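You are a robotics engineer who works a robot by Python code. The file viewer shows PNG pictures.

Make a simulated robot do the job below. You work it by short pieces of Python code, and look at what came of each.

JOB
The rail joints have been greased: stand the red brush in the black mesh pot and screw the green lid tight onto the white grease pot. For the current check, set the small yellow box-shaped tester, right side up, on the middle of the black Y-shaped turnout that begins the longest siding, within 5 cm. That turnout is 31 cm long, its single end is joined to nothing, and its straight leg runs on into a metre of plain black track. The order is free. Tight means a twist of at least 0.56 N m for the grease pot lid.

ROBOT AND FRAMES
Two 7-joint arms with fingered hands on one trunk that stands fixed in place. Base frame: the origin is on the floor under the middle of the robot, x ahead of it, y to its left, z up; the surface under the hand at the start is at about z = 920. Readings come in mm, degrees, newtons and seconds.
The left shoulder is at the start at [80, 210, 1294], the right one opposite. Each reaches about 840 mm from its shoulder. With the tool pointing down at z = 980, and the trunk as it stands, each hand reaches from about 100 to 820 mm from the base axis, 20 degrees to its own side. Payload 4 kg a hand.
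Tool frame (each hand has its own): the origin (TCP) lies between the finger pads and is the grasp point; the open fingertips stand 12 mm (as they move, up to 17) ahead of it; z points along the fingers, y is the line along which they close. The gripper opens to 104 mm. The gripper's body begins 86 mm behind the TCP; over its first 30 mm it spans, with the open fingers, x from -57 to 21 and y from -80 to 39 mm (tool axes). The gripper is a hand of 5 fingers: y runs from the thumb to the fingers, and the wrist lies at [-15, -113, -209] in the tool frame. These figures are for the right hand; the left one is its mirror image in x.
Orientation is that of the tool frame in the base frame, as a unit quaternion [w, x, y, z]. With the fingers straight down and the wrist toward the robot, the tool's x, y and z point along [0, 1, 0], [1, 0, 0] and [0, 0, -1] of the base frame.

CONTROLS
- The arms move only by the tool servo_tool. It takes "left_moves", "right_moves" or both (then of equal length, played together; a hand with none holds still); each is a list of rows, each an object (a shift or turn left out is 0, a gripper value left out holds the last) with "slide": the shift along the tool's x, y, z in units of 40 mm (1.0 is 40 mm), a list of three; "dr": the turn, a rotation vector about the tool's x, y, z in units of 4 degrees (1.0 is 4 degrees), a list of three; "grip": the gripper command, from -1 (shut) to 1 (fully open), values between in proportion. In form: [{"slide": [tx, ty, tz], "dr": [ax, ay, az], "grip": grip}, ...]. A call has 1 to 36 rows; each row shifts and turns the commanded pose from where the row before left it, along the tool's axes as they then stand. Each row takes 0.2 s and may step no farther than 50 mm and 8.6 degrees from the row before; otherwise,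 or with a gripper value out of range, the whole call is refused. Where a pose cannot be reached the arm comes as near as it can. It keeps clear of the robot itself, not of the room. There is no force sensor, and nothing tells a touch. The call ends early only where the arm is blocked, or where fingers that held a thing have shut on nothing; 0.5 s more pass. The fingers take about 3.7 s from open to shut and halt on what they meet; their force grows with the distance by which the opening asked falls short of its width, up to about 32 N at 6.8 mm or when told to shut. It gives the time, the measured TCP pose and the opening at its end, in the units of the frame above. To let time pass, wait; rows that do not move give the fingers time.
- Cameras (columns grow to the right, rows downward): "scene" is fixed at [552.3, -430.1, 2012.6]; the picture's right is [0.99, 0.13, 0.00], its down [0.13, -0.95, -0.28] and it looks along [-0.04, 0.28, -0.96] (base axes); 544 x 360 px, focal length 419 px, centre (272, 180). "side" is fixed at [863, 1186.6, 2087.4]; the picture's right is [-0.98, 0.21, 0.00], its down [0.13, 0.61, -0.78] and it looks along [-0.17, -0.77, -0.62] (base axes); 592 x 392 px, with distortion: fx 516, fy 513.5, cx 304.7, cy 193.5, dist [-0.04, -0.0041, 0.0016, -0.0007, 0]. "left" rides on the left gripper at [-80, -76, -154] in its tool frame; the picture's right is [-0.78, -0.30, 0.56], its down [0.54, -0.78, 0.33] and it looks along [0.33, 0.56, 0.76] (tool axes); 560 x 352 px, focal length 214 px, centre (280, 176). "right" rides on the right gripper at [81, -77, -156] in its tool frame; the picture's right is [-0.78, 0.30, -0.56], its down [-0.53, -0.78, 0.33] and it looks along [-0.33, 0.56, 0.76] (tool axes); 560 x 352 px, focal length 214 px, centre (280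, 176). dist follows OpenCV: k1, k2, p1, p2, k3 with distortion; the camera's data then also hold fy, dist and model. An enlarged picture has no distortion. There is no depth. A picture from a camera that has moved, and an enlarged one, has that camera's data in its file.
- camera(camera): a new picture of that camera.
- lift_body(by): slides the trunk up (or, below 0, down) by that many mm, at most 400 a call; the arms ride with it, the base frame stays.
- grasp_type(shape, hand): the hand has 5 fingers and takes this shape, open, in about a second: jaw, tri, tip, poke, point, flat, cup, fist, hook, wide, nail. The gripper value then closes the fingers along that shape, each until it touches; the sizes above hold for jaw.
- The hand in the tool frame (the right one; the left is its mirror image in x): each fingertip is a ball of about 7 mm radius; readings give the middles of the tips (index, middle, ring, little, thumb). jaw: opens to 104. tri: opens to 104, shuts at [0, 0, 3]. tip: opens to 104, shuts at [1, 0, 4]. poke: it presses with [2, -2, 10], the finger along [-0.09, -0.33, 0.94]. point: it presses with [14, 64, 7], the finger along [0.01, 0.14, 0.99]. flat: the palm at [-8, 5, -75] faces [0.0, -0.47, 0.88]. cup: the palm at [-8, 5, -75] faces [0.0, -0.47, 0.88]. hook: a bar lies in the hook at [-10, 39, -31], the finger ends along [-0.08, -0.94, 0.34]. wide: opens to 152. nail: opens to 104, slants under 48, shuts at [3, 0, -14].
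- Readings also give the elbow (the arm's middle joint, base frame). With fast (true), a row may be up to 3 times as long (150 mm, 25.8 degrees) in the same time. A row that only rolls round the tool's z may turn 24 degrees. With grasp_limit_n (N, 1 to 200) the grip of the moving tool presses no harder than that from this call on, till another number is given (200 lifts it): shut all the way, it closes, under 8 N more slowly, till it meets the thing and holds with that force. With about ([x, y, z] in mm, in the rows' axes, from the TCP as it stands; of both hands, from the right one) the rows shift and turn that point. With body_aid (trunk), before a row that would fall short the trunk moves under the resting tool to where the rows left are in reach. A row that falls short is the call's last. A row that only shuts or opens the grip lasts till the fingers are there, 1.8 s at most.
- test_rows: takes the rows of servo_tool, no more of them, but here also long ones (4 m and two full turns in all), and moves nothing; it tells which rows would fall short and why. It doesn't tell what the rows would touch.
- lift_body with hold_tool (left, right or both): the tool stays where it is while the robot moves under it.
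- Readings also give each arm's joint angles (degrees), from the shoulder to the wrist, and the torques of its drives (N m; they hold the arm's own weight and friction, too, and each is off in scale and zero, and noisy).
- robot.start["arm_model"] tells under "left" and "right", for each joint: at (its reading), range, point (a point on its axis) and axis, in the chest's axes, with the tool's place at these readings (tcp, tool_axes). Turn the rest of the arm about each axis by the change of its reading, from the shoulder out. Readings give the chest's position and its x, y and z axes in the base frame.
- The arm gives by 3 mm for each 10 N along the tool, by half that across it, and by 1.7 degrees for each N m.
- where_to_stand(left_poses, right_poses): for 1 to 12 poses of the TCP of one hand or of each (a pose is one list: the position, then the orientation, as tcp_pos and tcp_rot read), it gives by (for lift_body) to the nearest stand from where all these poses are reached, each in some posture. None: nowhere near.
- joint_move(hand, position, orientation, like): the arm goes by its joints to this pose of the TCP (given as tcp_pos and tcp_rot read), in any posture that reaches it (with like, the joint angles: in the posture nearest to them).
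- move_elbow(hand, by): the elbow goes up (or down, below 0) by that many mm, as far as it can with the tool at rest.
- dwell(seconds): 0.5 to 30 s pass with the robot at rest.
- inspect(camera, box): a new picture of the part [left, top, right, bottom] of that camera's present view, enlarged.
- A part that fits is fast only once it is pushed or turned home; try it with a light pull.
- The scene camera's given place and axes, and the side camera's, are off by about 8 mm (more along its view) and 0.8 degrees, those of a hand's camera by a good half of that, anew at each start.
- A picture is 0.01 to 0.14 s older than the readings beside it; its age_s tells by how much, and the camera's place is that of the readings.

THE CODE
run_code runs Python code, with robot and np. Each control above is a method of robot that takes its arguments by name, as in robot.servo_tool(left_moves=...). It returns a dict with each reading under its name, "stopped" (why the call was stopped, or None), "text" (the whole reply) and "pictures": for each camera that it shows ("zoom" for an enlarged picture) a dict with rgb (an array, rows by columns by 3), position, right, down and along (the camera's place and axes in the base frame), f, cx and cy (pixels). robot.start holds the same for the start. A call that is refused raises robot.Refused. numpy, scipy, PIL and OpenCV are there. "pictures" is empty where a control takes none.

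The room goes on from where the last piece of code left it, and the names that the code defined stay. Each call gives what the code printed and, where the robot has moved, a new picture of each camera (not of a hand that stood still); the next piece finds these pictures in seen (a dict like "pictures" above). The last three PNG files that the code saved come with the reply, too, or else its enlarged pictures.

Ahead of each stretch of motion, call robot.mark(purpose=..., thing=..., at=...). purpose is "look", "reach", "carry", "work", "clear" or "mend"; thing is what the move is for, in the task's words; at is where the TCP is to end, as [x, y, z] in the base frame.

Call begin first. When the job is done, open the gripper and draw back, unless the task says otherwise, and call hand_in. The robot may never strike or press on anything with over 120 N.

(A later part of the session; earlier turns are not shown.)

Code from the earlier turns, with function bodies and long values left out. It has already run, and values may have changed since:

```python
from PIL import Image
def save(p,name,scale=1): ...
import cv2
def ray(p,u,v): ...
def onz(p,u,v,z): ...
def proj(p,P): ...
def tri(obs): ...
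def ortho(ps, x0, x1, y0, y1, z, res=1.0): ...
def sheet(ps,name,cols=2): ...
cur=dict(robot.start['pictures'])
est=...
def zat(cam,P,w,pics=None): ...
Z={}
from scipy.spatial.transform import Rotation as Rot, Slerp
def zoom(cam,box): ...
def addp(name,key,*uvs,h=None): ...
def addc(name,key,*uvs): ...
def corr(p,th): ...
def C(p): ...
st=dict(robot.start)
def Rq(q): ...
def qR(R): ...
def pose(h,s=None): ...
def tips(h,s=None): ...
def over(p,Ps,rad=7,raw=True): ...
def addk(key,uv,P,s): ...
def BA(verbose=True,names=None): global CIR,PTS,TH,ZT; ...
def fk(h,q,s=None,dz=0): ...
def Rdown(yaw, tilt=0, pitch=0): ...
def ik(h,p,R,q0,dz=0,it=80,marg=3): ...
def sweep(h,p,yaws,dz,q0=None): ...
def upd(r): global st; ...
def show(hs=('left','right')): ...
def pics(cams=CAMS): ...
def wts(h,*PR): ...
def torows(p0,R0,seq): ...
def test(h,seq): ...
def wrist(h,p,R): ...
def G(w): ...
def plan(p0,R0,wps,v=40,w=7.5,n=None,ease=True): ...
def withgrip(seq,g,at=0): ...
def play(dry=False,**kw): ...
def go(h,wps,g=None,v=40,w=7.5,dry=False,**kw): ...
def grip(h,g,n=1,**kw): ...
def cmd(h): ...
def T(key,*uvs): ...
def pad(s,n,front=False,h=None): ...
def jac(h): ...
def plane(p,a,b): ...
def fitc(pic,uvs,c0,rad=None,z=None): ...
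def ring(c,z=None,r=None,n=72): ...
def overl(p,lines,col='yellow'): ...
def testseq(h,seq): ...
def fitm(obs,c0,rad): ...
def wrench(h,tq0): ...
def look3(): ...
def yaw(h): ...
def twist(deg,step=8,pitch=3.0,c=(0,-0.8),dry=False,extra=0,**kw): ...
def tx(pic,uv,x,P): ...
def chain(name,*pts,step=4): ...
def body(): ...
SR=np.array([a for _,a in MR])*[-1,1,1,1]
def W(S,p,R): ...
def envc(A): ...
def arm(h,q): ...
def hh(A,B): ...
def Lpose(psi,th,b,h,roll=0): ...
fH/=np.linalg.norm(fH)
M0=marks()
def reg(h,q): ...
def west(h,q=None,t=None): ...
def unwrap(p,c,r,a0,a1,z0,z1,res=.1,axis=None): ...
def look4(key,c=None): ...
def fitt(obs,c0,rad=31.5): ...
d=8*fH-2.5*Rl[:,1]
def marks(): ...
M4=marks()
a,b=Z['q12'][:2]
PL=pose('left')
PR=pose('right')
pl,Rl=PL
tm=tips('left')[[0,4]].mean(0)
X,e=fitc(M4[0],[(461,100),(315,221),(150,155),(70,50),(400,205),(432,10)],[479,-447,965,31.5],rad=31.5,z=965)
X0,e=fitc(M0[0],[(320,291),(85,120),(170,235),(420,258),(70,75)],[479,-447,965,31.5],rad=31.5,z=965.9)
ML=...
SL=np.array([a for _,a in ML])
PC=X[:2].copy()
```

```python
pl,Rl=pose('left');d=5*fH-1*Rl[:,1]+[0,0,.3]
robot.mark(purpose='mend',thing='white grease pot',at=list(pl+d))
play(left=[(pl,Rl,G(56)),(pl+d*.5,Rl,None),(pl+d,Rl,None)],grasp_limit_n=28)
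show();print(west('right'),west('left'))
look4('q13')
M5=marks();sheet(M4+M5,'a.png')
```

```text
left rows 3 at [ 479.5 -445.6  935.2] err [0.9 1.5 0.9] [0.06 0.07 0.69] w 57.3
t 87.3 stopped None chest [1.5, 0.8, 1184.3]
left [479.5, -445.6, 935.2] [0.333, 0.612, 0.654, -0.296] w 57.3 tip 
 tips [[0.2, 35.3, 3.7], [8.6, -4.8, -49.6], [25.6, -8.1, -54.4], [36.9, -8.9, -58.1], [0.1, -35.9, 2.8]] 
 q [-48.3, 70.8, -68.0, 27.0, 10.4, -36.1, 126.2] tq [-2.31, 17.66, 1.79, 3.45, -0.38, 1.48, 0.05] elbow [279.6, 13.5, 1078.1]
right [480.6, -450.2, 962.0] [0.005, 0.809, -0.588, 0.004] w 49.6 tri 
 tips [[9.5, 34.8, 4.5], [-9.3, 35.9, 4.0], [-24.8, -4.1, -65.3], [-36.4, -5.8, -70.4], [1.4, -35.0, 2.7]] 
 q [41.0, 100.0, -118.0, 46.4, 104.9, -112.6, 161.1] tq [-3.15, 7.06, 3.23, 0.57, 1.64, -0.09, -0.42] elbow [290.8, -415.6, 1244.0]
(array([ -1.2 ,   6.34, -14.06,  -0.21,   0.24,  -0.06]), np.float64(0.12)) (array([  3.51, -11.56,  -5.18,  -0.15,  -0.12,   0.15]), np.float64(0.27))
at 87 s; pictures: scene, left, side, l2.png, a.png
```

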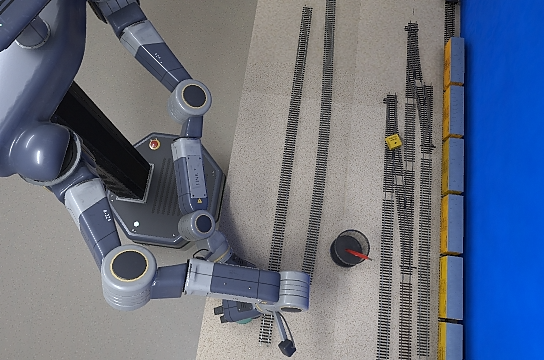

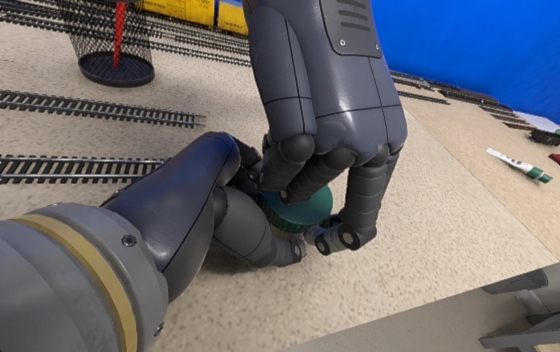

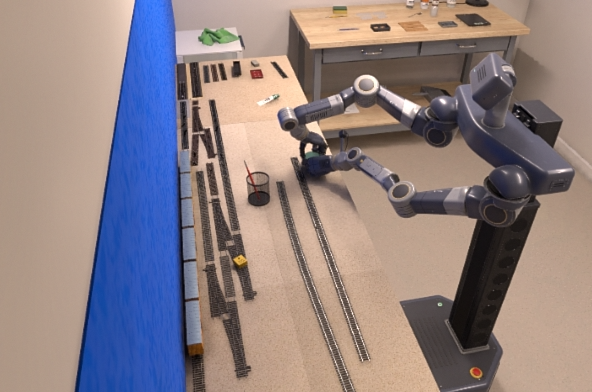

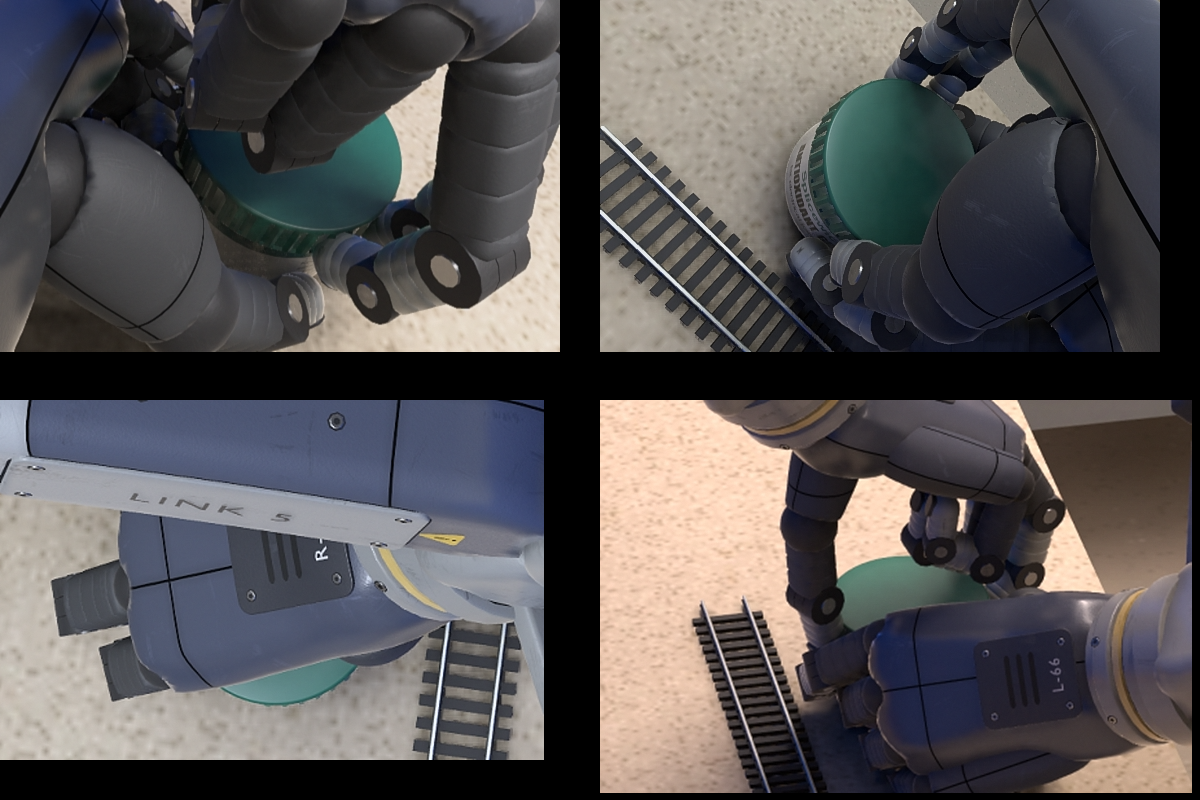

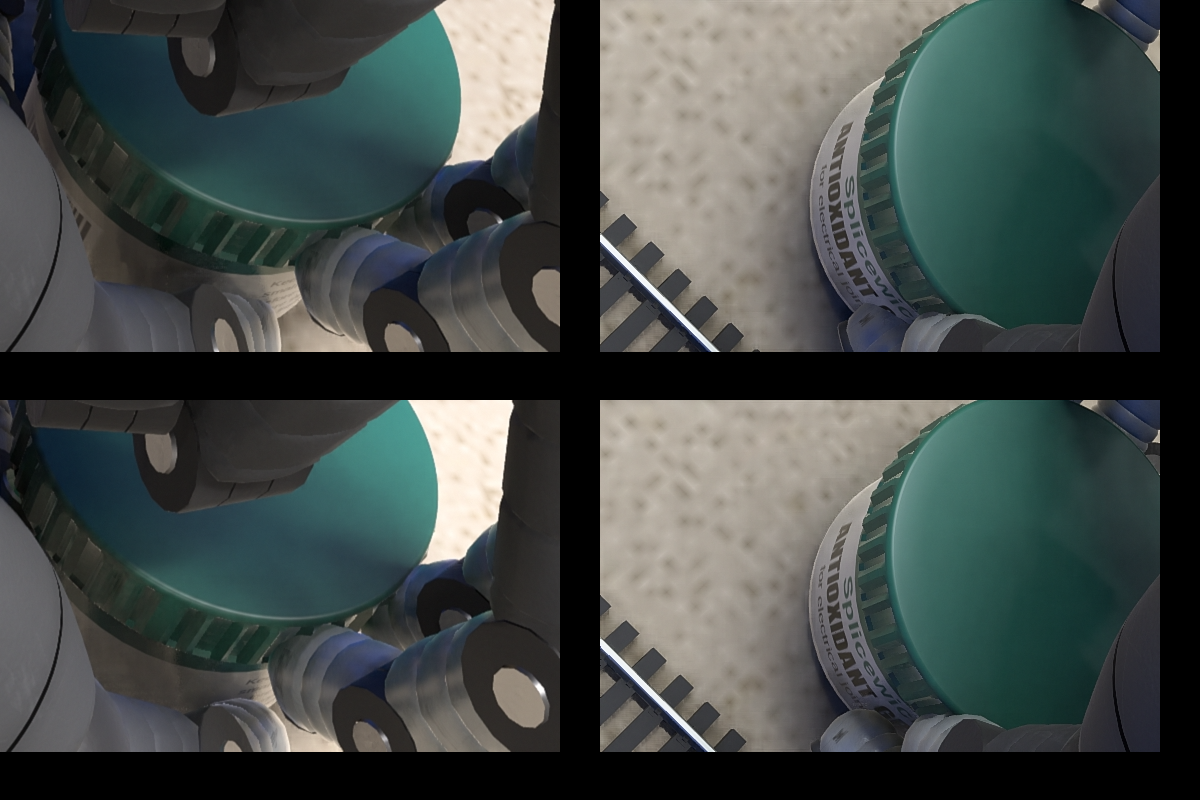

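```python
robot.mark(purpose='work',thing='green lid',at=[*PC,962])
r=upd(robot.servo_tool(left_moves=[{'grip':-1}],grasp_limit_n=24))
show();print(west('right'),west('left'))
M6=marks();S6=dict(st)
twist(12,step=4,pitch=0,c=(0,0))
show();print(west('right'),west('left'))
def lag(s0,deg):
    a=np.degrees(Rot.from_matrix(pose('right')[1]@pose('right',s0)[1].T).as_rotvec());b=np.degrees(Rot.from_matrix(pose('left')[1]@pose('left',s0)[1].T).as_rotvec())
    print('right turn',a.round(2),'lag',round(deg+a[2],2),'left turn',b.round(2))
lag(S6,12)
look4('q14')
M7=marks();sheet(M6+M7,'a.png')
```

```text
t 88.4 stopped None chest [0.3, -0.3, 1183.4]
left [478.7, -447.1, 934.9] [0.33, 0.616, 0.65, -0.299] w 45.4 tip 
 tips [[1.9, 30.1, 3.3], [8.8, -2.9, -54.4], [25.0, -6.5, -60.1], [34.5, -7.8, -65.4], [1.0, -32.4, 3.1]] 
 q [-48.2, 70.9, -67.8, 26.8, 11.1, -35.2, 125.1] tq [-2.45, 16.54, 2.13, 4.27, -0.16, 1.21, 0.08] elbow [279.8, 13.1, 1076.3]
right [480.8, -450.4, 962.0] [0.005, 0.808, -0.589, 0.003] w 49.6 tri 
 tips [[9.5, 34.8, 4.5], [-9.3, 35.9, 4.0], [-24.8, -4.1, -65.3], [-36.4, -5.8, -70.4], [0.8, -33.4, 3.3]] 
 q [41.1, 100.0, -117.9, 46.6, 104.9, -112.7, 161.3] tq [-2.65, 8.15, 3.54, 1.41, 1.61, 0.41, -0.41] elbow [290.8, -415.6, 1244.0]
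(array([ -0.7 ,   6.44, -13.75,  -0.23,  -0.12,   0.02]), np.float64(0.12)) (array([-0.29, -6.25, -4.17, -0.28, -0.08,  0.17]), np.float64(0.27))
yaw -173.2 stopped None
t 89.3 stopped None chest [1.4, -1.9, 1183.4]
left [477.7, -448.0, 935.8] [0.331, 0.616, 0.647, -0.303] w 44.5 tip 
 tips [[0.5, 29.6, 2.8], [9.0, -2.1, -57.7], [24.8, -5.5, -65.8], [36.5, -6.1, -69.7], [2.2, -32.4, 1.5]] 
 q [-47.7, 70.6, -67.8, 27.6, 11.0, -35.0, 125.3] tq [-1.55, 16.76, 2.28, 3.18, -0.27, 0.8, -0.07] elbow [283.1, 14.8, 1078.7]
right [478.9, -452.8, 962.1] [0.006, 0.748, -0.664, 0.004] w 49.0 tri 
 tips [[10.6, 34.5, 3.3], [-7.4, 37.4, 4.2], [-24.8, -4.1, -65.3], [-36.4, -5.8, -70.4], [-5.0, -35.9, 1.1]] 
 q [40.4, 98.0, -116.5, 40.4, 107.5, -115.9, 168.1] tq [-3.45, 6.86, 4.63, 1.99, 2.74, -0.22, -0.16] elbow [296.0, -415.4, 1233.3]
(array([ -2.29,  11.23, -14.1 ,  -0.14,  -0.07,  -0.58]), np.float64(0.11)) (array([ 1.2 , -5.56, -4.09, -0.04, -0.02,  0.09]), np.float64(0.27))
right turn [ -0.17  -0.09 -11.01] lag 0.99 left turn [-0.47  0.09 -0.33]
at 89 s; pictures: scene, right, left, side, l2.png, a.png
```

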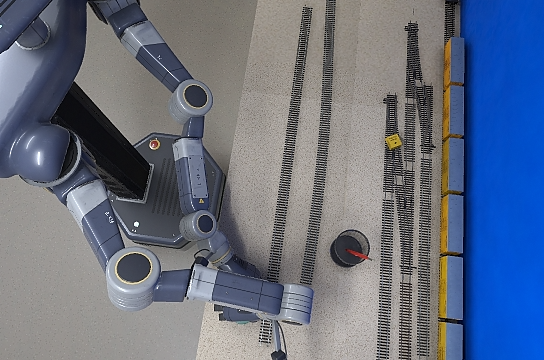

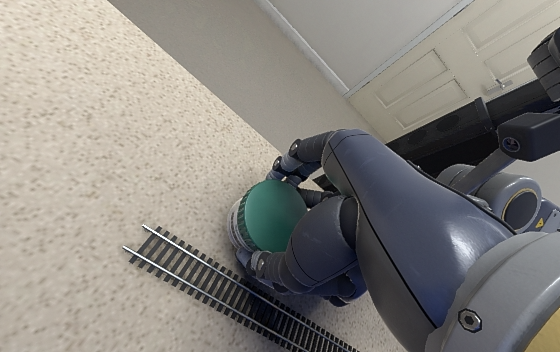

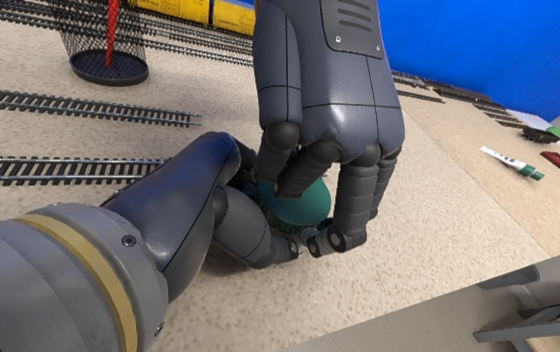

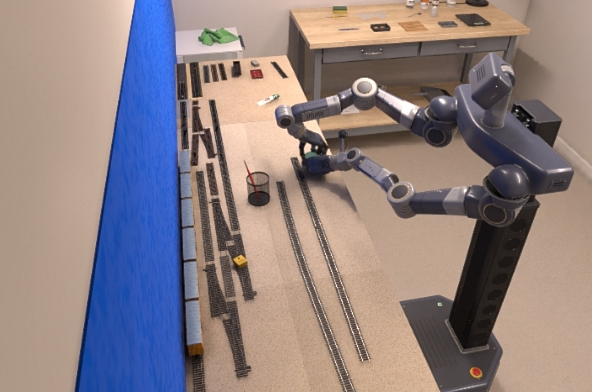

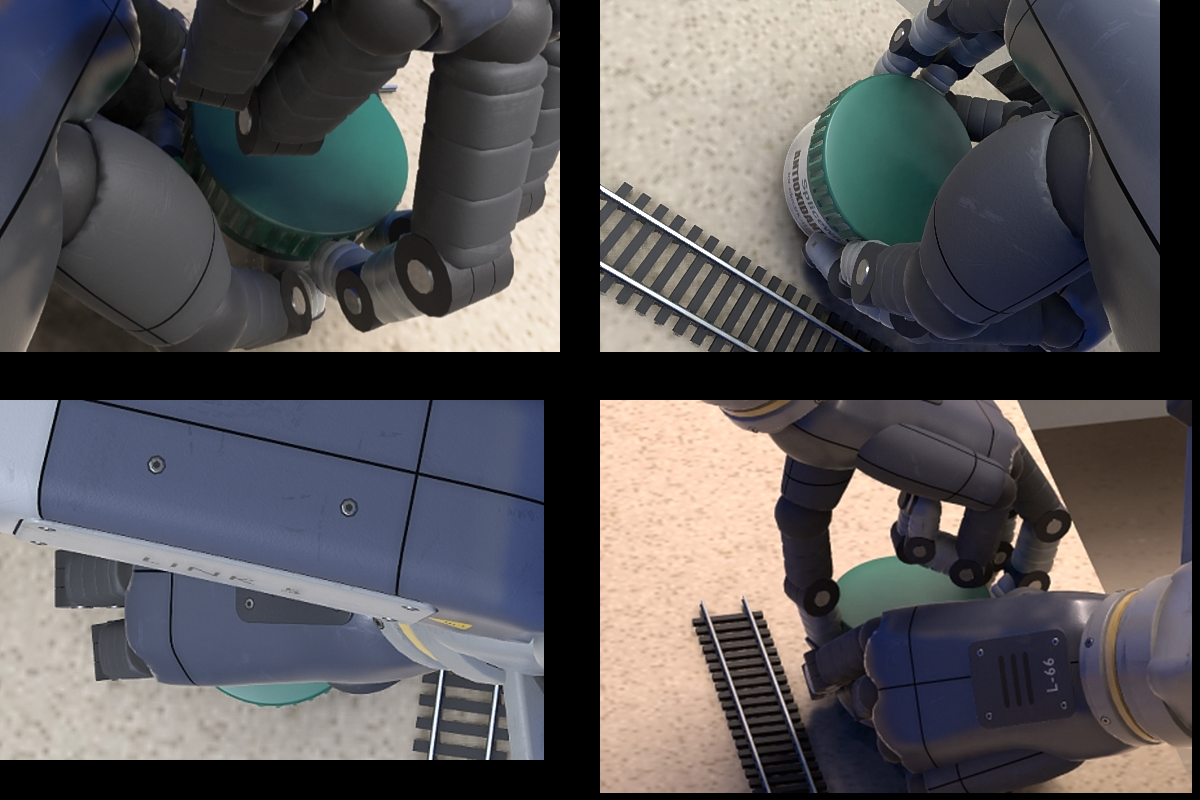

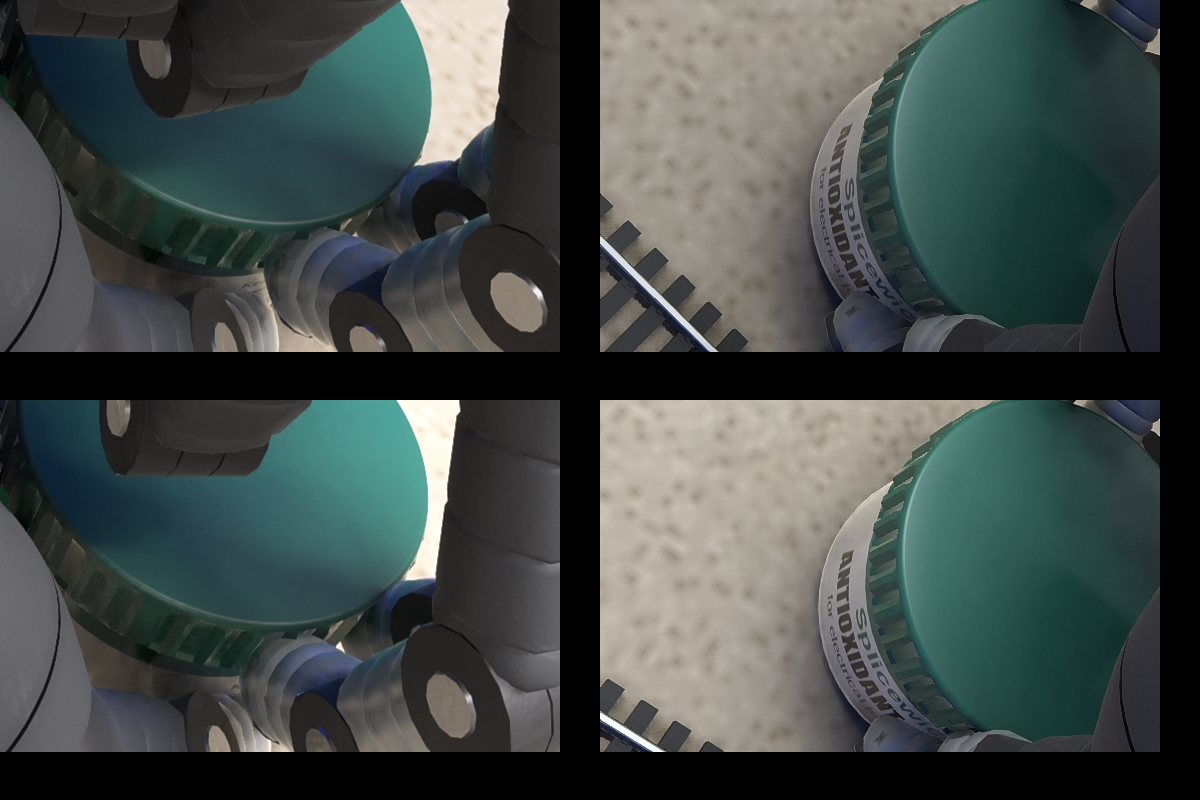

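```python
def phase(pic,uv,pr):
    X,e=fitc(pic,uv,[*pr[:2],965,31.5],rad=31.5,z=pr[2]+1.5)
    cam=C(pic)['position'];a=np.degrees(np.arctan2(cam[1]-X[1],cam[0]-X[0]))
    return np.vstack([unwrap(pic,X,32.2,a-50,a+50,X[2]-12,X[2],res=32.2*np.radians(.1)),unwrap(pic,X,29,a-50,a+50,X[2]-42,X[2]-22,res=29*np.radians(.1))[:,:1000]][i][:,:1000][::2] for i in (0,1)) if False else np.vstack([unwrap(pic,X,32.2,a-50,a+50,X[2]-12,X[2],res=32.2*np.radians(.1))[::2,:999],unwrap(pic,X,29,a-50,a+50,X[2]-42,X[2]-22,res=29*np.radians(.1))[::2,:999]])
I6=phase(M6[1],[(294,155),(330,48),(320,255),(375,313),(520,28)],np.array(S6['right_tcp_pos']))
I7=phase(M7[1],[(303,155),(335,50),(328,255),(395,325),(520,28)],pose('right')[0])
Image.fromarray(np.vstack([I6,I7])).save('a.png')
for a in (6,9,12): twist(a,step=3,pitch=0,c=(0,0),dry=True)
```

```text
every row is in reach
right fingertips at the last pose, as now bent (base frame): [[445.0, -459.0, 952.0], [442.0, -441.0, 951.0], [483.0, -422.0, 1021.0], [485.0, -410.0, 1026.0], [514.0, -442.0, 953.0]]
every row is in reach
right fingertips at the last pose, as now bent (base frame): [[445.0, -457.0, 952.0], [443.0, -439.0, 951.0], [485.0, -423.0, 1021.0], [487.0, -411.0, 1026.0], [515.0, -444.0, 953.0]]
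every row is in reach
right fingertips at the last pose, as now bent (base frame): [[444.0, -455.0, 952.0], [443.0, -437.0, 951.0], [486.0, -423.0, 1021.0], [489.0, -411.0, 1026.0], [515.0, -446.0, 953.0]]
at 89 s; pictures: scene, side, a.png
```

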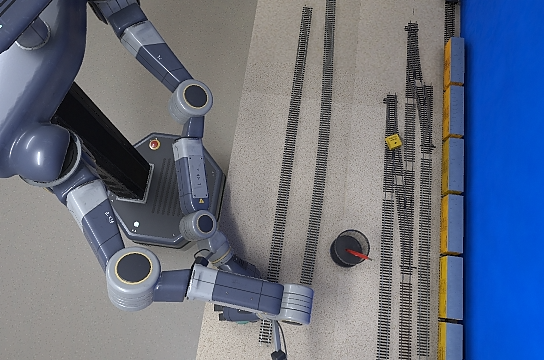

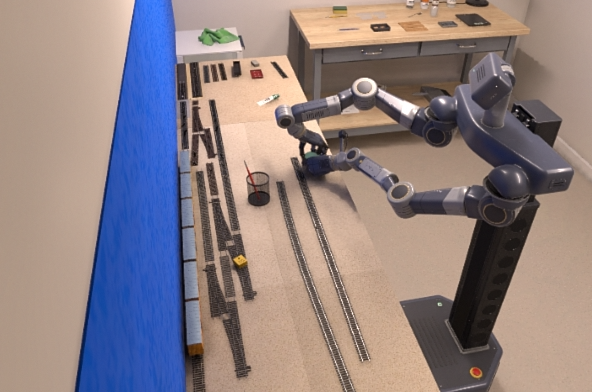

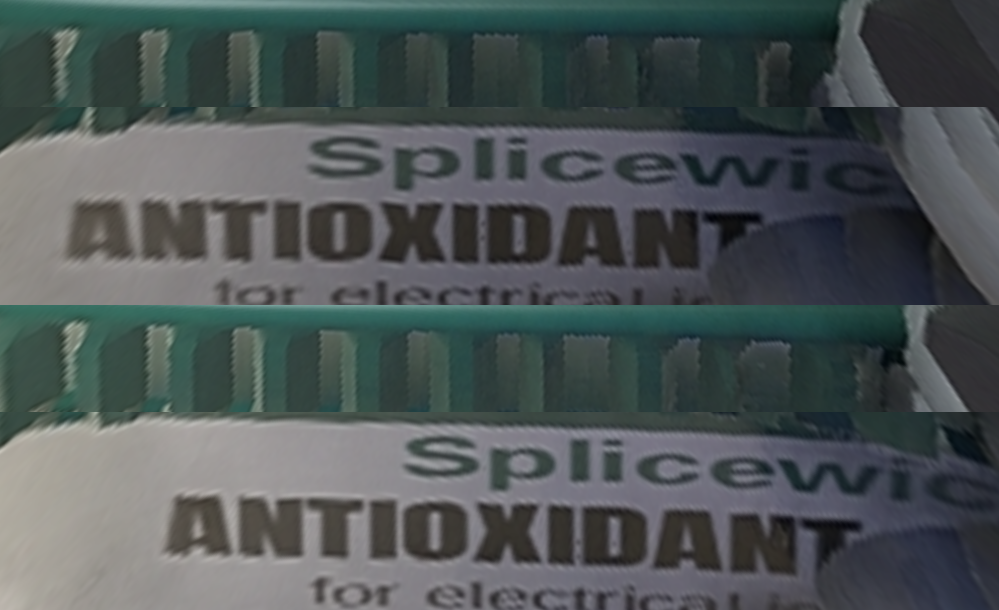

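```python
twist(7,step=3.5,pitch=0,c=(0,0))
show();print(west('right'),west('left'));lag(S6,19)
look4('q15')
M8=marks();sheet(M7+M8,'a.png')
```

```text
yaw -179.7 stopped None
t 90.3 stopped None chest [0.9, -2.2, 1183.5]
left [477.1, -448.7, 935.0] [0.329, 0.618, 0.645, -0.306] w 44.6 tip 
 tips [[1.2, 30.6, 4.5], [9.0, -2.1, -57.7], [25.6, -4.3, -65.6], [36.0, -5.5, -71.3], [3.5, -32.4, 1.7]] 
 q [-47.4, 70.5, -67.7, 27.8, 11.6, -34.6, 124.7] tq [-1.41, 17.11, 1.72, 2.58, -0.49, 0.52, 0.03] elbow [282.3, 13.7, 1076.9]
right [478.6, -453.4, 961.0] [0.005, 0.709, -0.705, 0.004] w 48.3 tri 
 tips [[10.3, 32.5, 3.6], [-7.4, 37.4, 4.2], [-24.8, -4.1, -65.3], [-36.4, -5.8, -70.4], [-7.6, -34.2, 1.7]] 
 q [39.1, 98.7, -122.1, 36.5, 115.1, -115.5, 171.1] tq [-4.59, 8.09, 5.87, 1.69, 3.26, -0.07, -0.08] elbow [296.5, -409.4, 1241.3]
(array([  0.26,  13.42, -12.08,  -0.07,  -0.1 ,  -0.82]), np.float64(0.11)) (array([ 2.32, -8.28, -4.83,  0.05, -0.28,  0.72]), np.float64(0.27))
right turn [ -0.08  -0.19 -17.49] lag 1.51 left turn [-0.55  0.31 -0.8 ]
at 90 s; pictures: scene, right, side, l2.png, a.png
```

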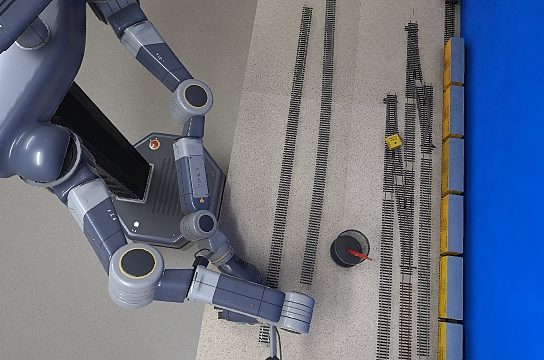

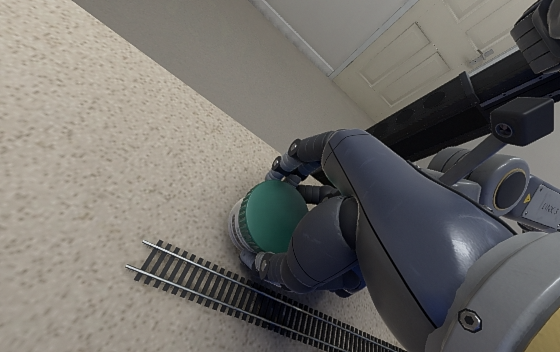

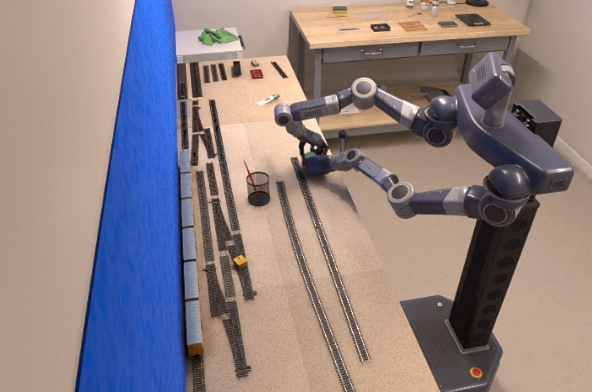

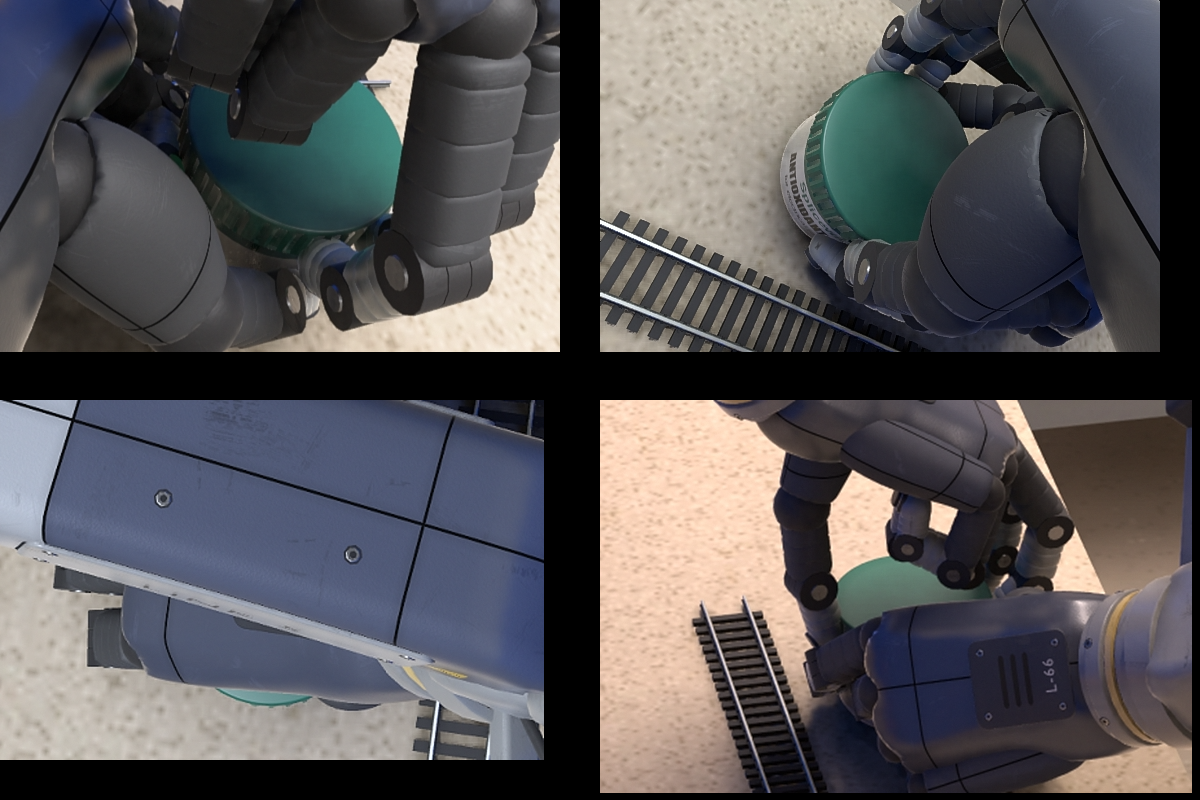

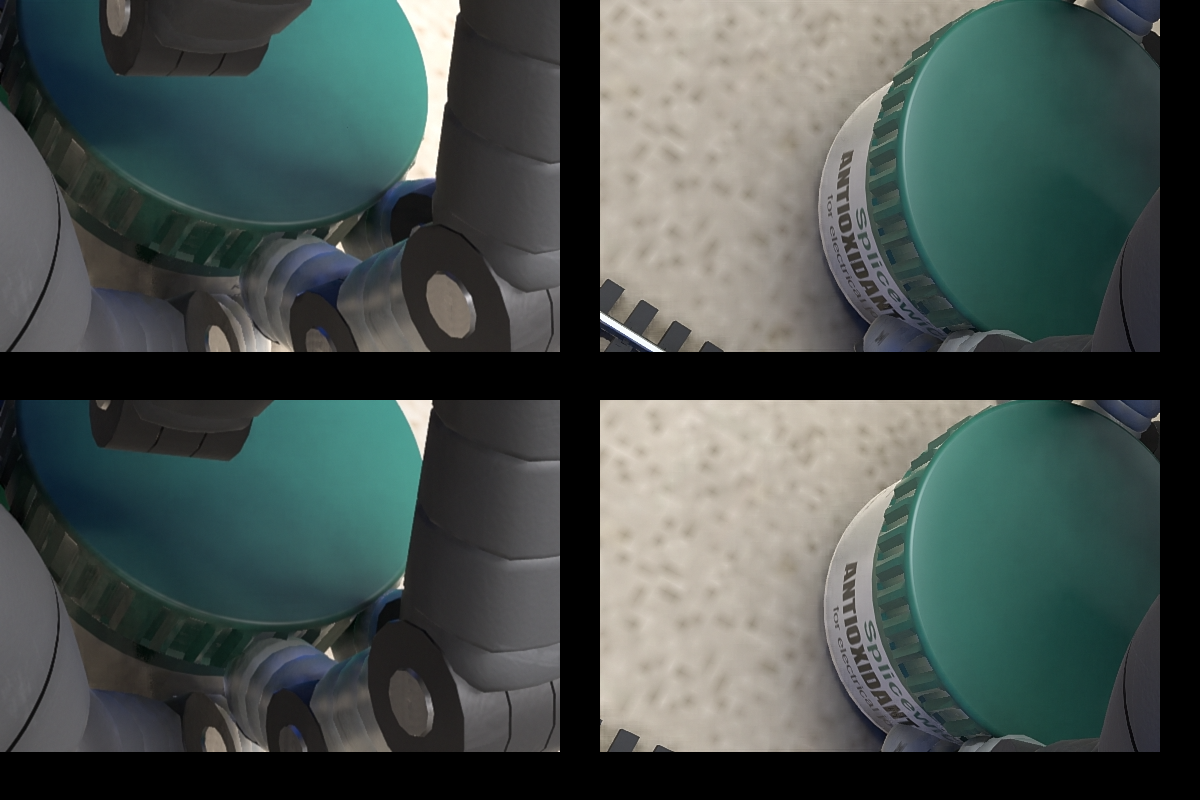

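```python
I8=phase(M8[1],[(310,155),(340,50),(335,255),(405,327),(520,26)],pose('right')[0])
Image.fromarray(np.vstack([I6,I7,I8])).save('a.png')
for a in (3,5): twist(a,step=3,pitch=0,c=(0,0),dry=True)
```

```text
every row is in reach
right fingertips at the last pose, as now bent (base frame): [[446.0, -456.0, 952.0], [443.0, -438.0, 951.0], [485.0, -423.0, 1021.0], [488.0, -411.0, 1026.0], [514.0, -442.0, 953.0]]
every row is in reach
right fingertips at the last pose, as now bent (base frame): [[445.0, -455.0, 952.0], [443.0, -437.0, 951.0], [486.0, -423.0, 1021.0], [489.0, -411.0, 1026.0], [514.0, -443.0, 953.0]]
at 90 s; pictures: scene, side, a.png
```

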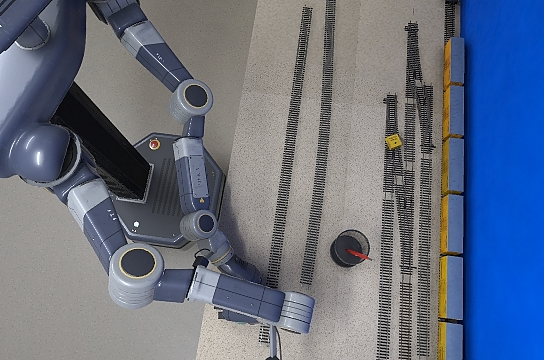

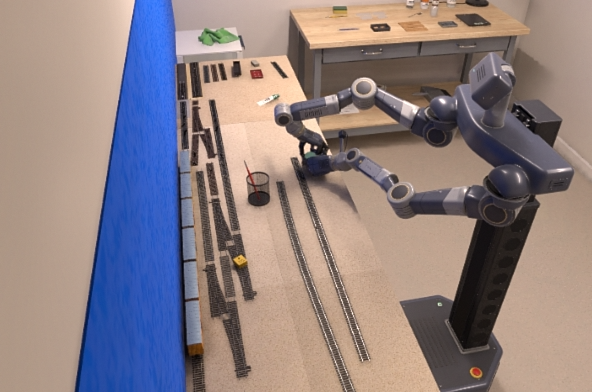

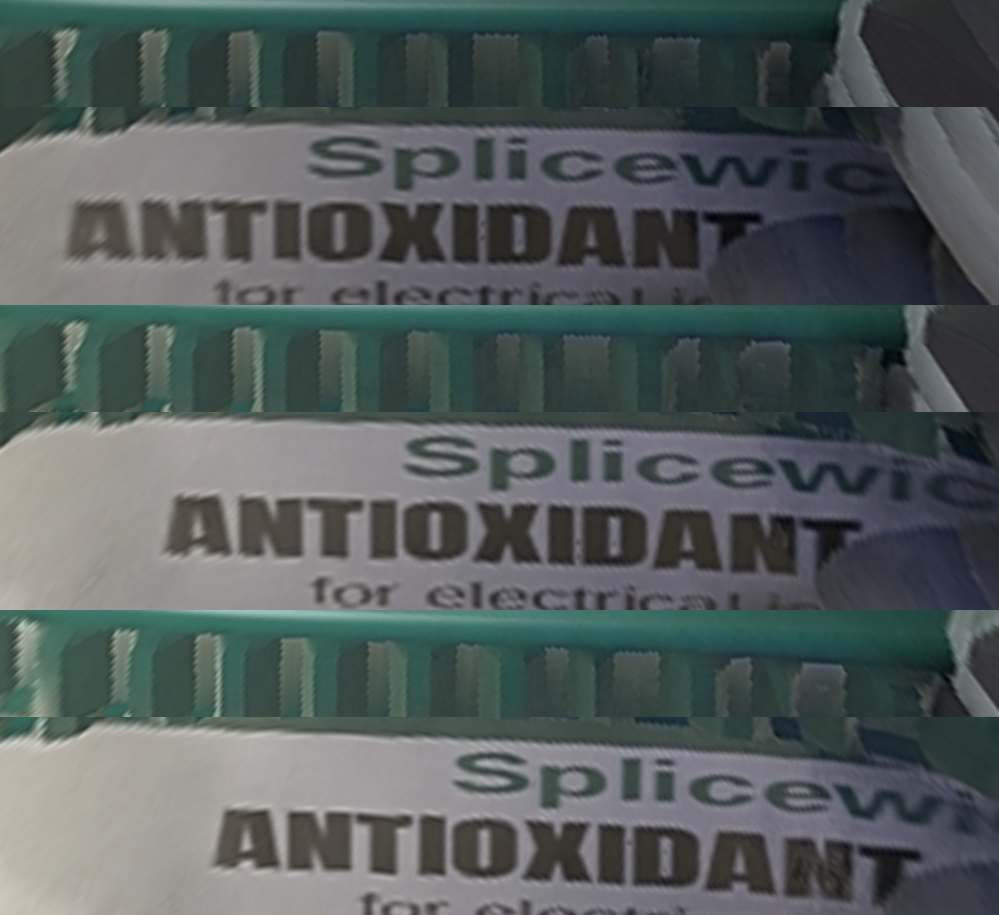

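```python
robot.mark(purpose='clear',thing='white grease pot',at=[490,-150,1030])
pl,Rl=pose('left');pr,Rr=pose('right')
sR=[(pr,Rot.from_euler('z',a,degrees=True).as_matrix()@Rr,None) for a in (5,11,16)]
sL=[(pl-fH*a,Rl,None) for a in (2,4,6)]
play(left=sL,right=sR)
print(west('right'),west('left'))
pl,Rl=pose('left')
sL=[(pl,Rl,G(74)),(pl-fH*4+[0,0,.5],Rl,None),(pl-fH*12+[0,0,1],Rl,None),(pl-fH*26+[0,0,3],Rl,None),(pl-fH*48+[0,0,10],Rl,None)]
sL+=plan(sL[-1][0],Rl,[([490,-150,1030],Rl)],v=45)
play(left=sL)
show();print(west('right'))
look4('q16')
```

```text
left rows 3 at [ 476.6 -443.   935. ] err [-0.  -0.3  0. ] [ 0.16 -0.58  0.66] w 44.4
right rows 3 at [ 478.9 -449.   961.6] err [0.3 4.4 0.6] [ 0.5   0.   -1.37] w 49.2
(array([  0.54,   3.1 , -15.75,  -0.13,   0.02,  -0.03]), np.float64(0.12)) (array([-1.12,  0.25, -1.35,  0.04, -0.03,  0.53]), np.float64(0.27))
left rows 13 at [ 488.7 -147.7 1027.8] err [-1.3  2.3 -2.2] [-0.26  0.25  0.32] w 72.4
t 95.4 stopped None chest [2.0, 0.9, 1184.3]
left [488.7, -147.7, 1027.8] [0.334, 0.613, 0.649, -0.302] w 72.4 tip 
 tips [[0.7, 43.6, 4.1], [8.8, -2.8, -47.2], [24.5, -8.4, -55.5], [36.1, -8.0, -61.6], [0.7, -46.2, 2.8]] 
 q [16.0, 61.0, -75.8, 103.5, 25.3, -58.4, 106.6] tq [-0.42, 11.72, 5.15, 2.99, -0.56, 0.8, -0.1] elbow [324.3, 300.7, 1033.7]
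right [478.2, -448.1, 960.9] [0.002, 0.794, -0.608, 0.0] w 48.3 tri 
 tips [[11.1, 32.9, 4.4], [-7.4, 36.8, 3.1], [-24.8, -4.1, -65.3], [-36.4, -5.8, -70.4], [-9.1, -34.3, 2.3]] 
 q [40.1, 100.9, -121.7, 45.2, 109.8, -112.1, 162.5] tq [-0.54, 9.68, 3.03, 0.17, 0.73, 0.84, -0.19] elbow [292.3, -410.8, 1250.8]
(array([  0.53,   1.87, -12.98,  -0.08,  -0.29,  -0.09]), np.float64(0.12))
at 95 s; pictures: scene, right, left, side, l2.png
```

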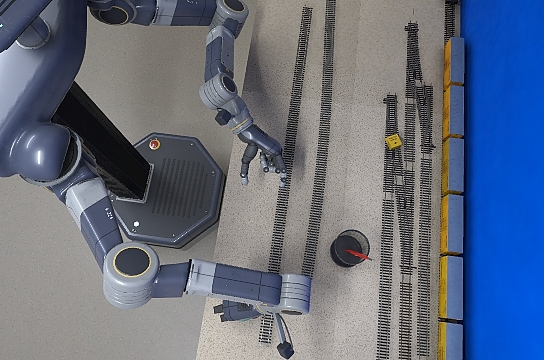

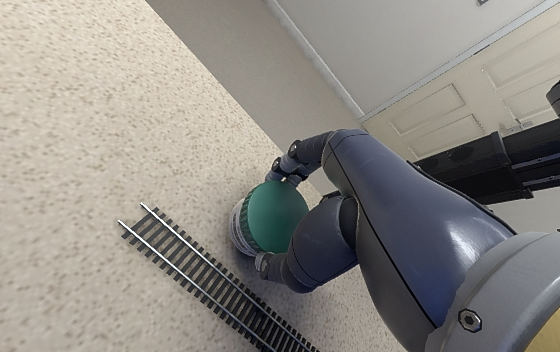

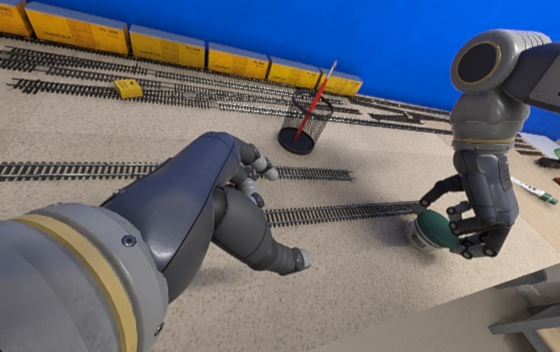

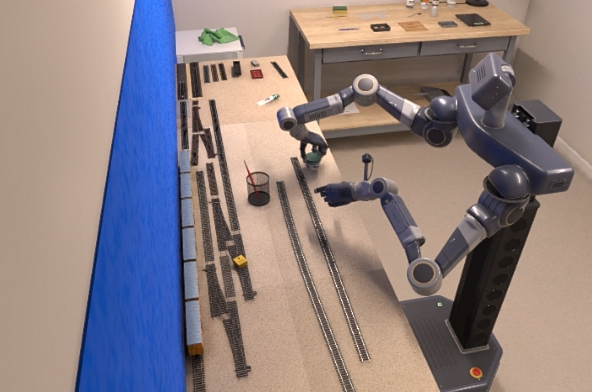

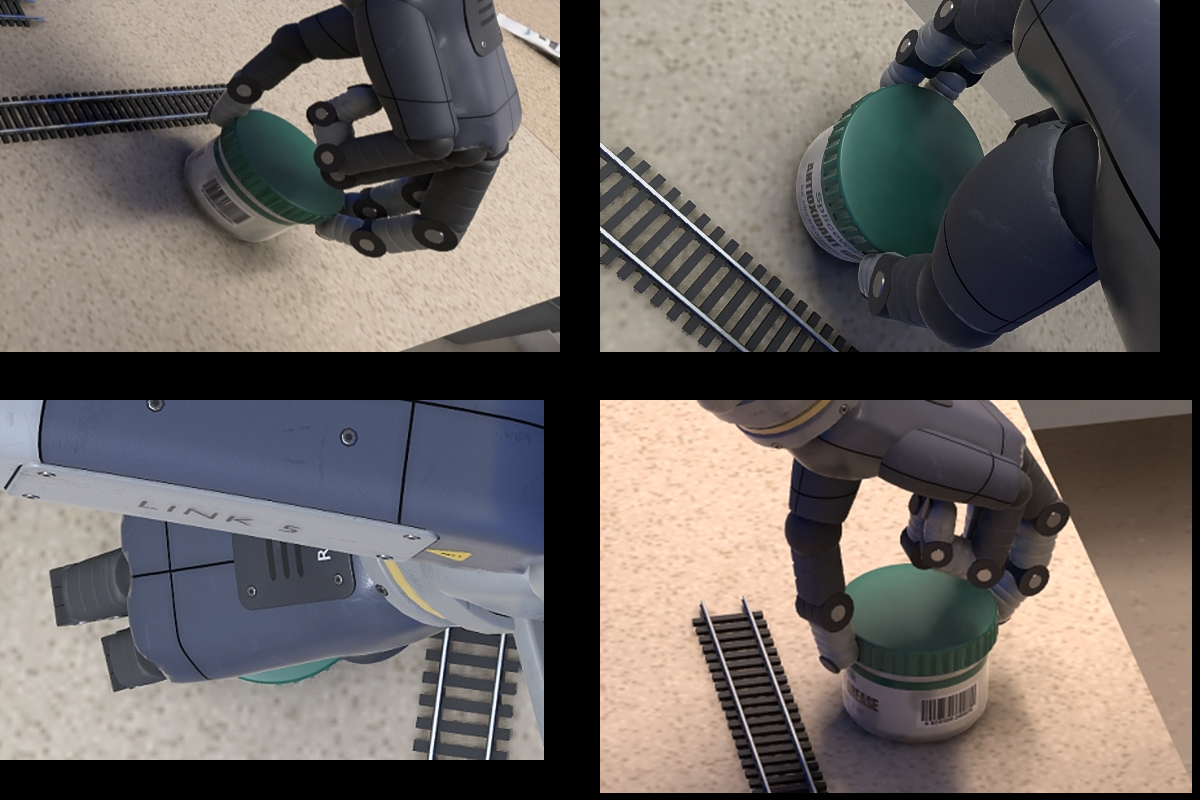

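```python
robot.mark(purpose='mend',thing='white grease pot',at=[478.3,-451,964])
r=upd(robot.servo_tool(right_moves=[{'slide':[0,0,-2.2/40],'grip':-1},{'slide':[0,0,-2.2/40]},{'slide':[0,0,-2.2/40]}],grasp_limit_n=10))
show(['right']);w=west('right');print(w)
pr,Rr=pose('right')
off=np.array([st['right_fingertips'][4][0]/2,0,0])
Rf=Rdown(-53);pf=np.array([478.5,-451,pr[2]+.5])-Rf@off
sR=plan(pr,Rr,[(pf,Rf)],w=8)
if w[0][2]>-5 and st['right_width']>45: play(right=sR)
show(['right']);print(west('right'))
look4('q17')
```

```text
t 96.4 stopped None chest [3.4, -0.9, 1183.7]
right [479.2, -447.9, 963.0] [0.0, 0.793, -0.609, -0.001] w 54.1 tri 
 tips [[10.2, 33.9, 4.7], [-8.8, 36.9, 3.8], [-24.8, -4.1, -65.3], [-36.4, -5.8, -70.4], [-5.0, -35.7, 1.3]] 
 q [40.3, 101.2, -121.4, 45.4, 109.9, -112.3, 162.4] tq [-1.1, 13.84, 3.56, -2.65, -0.15, -0.36, -0.14] elbow [292.0, -412.4, 1255.7]
(array([ 2.11,  0.05, -2.38,  0.06,  0.16, -0.08]), np.float64(0.12))
right rows 17 at [ 478.6 -448.7  962.5] err [-1.9  0.8 -1. ] [-0.29 -0.22  0.3 ] w 54.8
t 100.5 stopped None chest [2.7, -1.0, 1184.1]
right [478.6, -448.7, 962.5] [0.003, 0.948, 0.32, 0.001] w 54.8 tri 
 tips [[9.4, 33.4, 4.0], [-8.8, 36.9, 3.8], [-24.8, -4.1, -65.3], [-36.4, -5.8, -70.4], [-8.3, -36.7, 2.4]] 
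 q [75.2, 100.5, -101.4, 100.7, 59.8, -71.4, 87.2] tq [-0.5, 10.7, 5.62, -0.15, -0.56, 0.24, -0.07] elbow [135.2, -500.9, 1243.6]
(array([-0.52,  1.  , -2.  ,  0.04, -0.05, -0.02]), np.float64(0.14))
at 100 s; pictures: scene, right, side, l2.png
```

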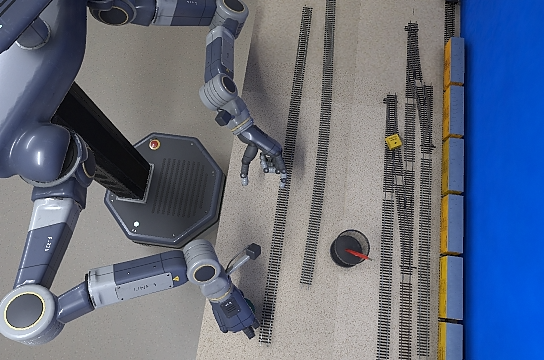

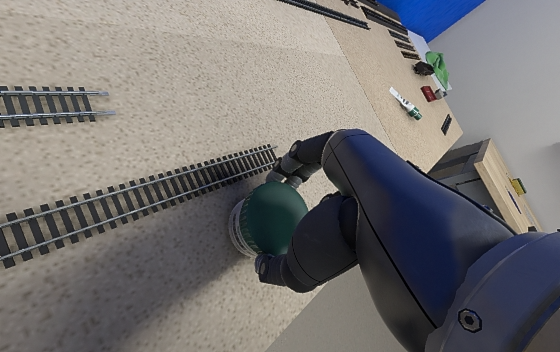

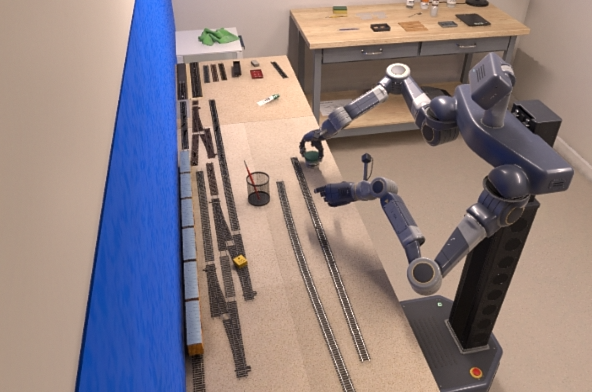

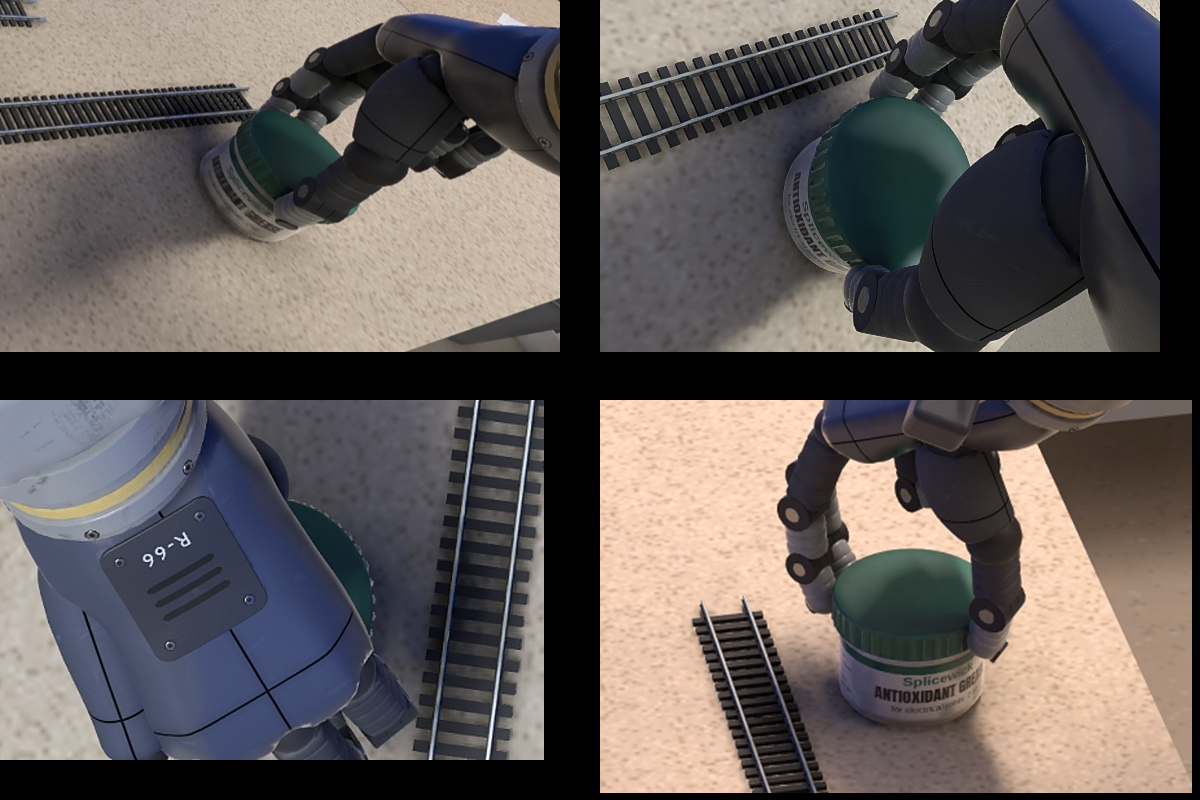

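```python
pr,Rr=pose('right');top=pr+[-15,0,120]
robot.mark(purpose='clear',thing='green lid',at=list(top))
s=[(pr+[0,0,-.8],Rr,None),(pr+[0,0,-.8],Rr,G(90))]+plan(pr,Rr,[(pr+[0,0,35],Rr),(top,Rdown(-35))],v=30)
play(right=s)
show()
pics()
Z['f1']=[zat('side',[478,-451,945],36),zat('left',[478,-451,945],90),zat('scene',[478,-451,945],70),zat('right',[478,-451,945],120)]
sheet(Z['f1'],'a.png')
Z['f2']=[zat('side',[713,-273,1000],110),zat('scene',est['mesh'],80),zat('side',[815,40,935],60),zat('scene',[815,40,935],170)]
sheet(Z['f2'],'b.png')
df=[np.abs(cv2.GaussianBlur(cur[c]['rgb'].astype('float32'),(3,3),0)-cv2.GaussianBlur(robot.start['pictures'][c]['rgb'].astype('float32'),(3,3),0)) for c in ('scene','side')]
sheet([{'rgb':np.clip(d*3,0,255)} for d in df],'c.png')
```

```text
right rows 9 at [ 465.7 -449.5 1079.9] err [ 2.1 -0.8 -2.6] [ 0.15  0.21 -0.08] w 90.9
t 103.5 stopped None chest [2.8, -1.3, 1183.0]
left [488.5, -150.2, 1026.3] [0.333, 0.614, 0.649, -0.303] w 72.4 tip 
 tips [[0.7, 43.6, 4.1], [8.8, -2.8, -47.2], [24.5, -8.4, -55.5], [36.1, -8.0, -61.6], [0.7, -46.2, 2.8]] 
 q [16.0, 61.1, -75.7, 103.4, 25.4, -58.4, 106.6] tq [-0.23, 11.52, 5.32, 3.23, -0.57, 0.69, -0.08] elbow [323.3, 299.6, 1032.6]
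right [465.7, -449.5, 1079.9] [-0.002, 0.887, 0.461, -0.001] w 90.9 tri 
 tips [[8.7, 51.8, 3.8], [-9.5, 52.1, 3.9], [-25.3, -6.8, -54.2], [-37.0, -7.8, -62.1], [-0.1, -53.4, 3.4]] 
 q [85.2, 102.9, -77.3, 100.2, 75.8, -77.2, 53.6] tq [-0.8, 11.08, 7.42, -1.91, -0.52, 0.6, -0.1] elbow [87.1, -504.9, 1245.8]
at 103 s; pictures: scene, right, side, a.png, b.png, c.png
```

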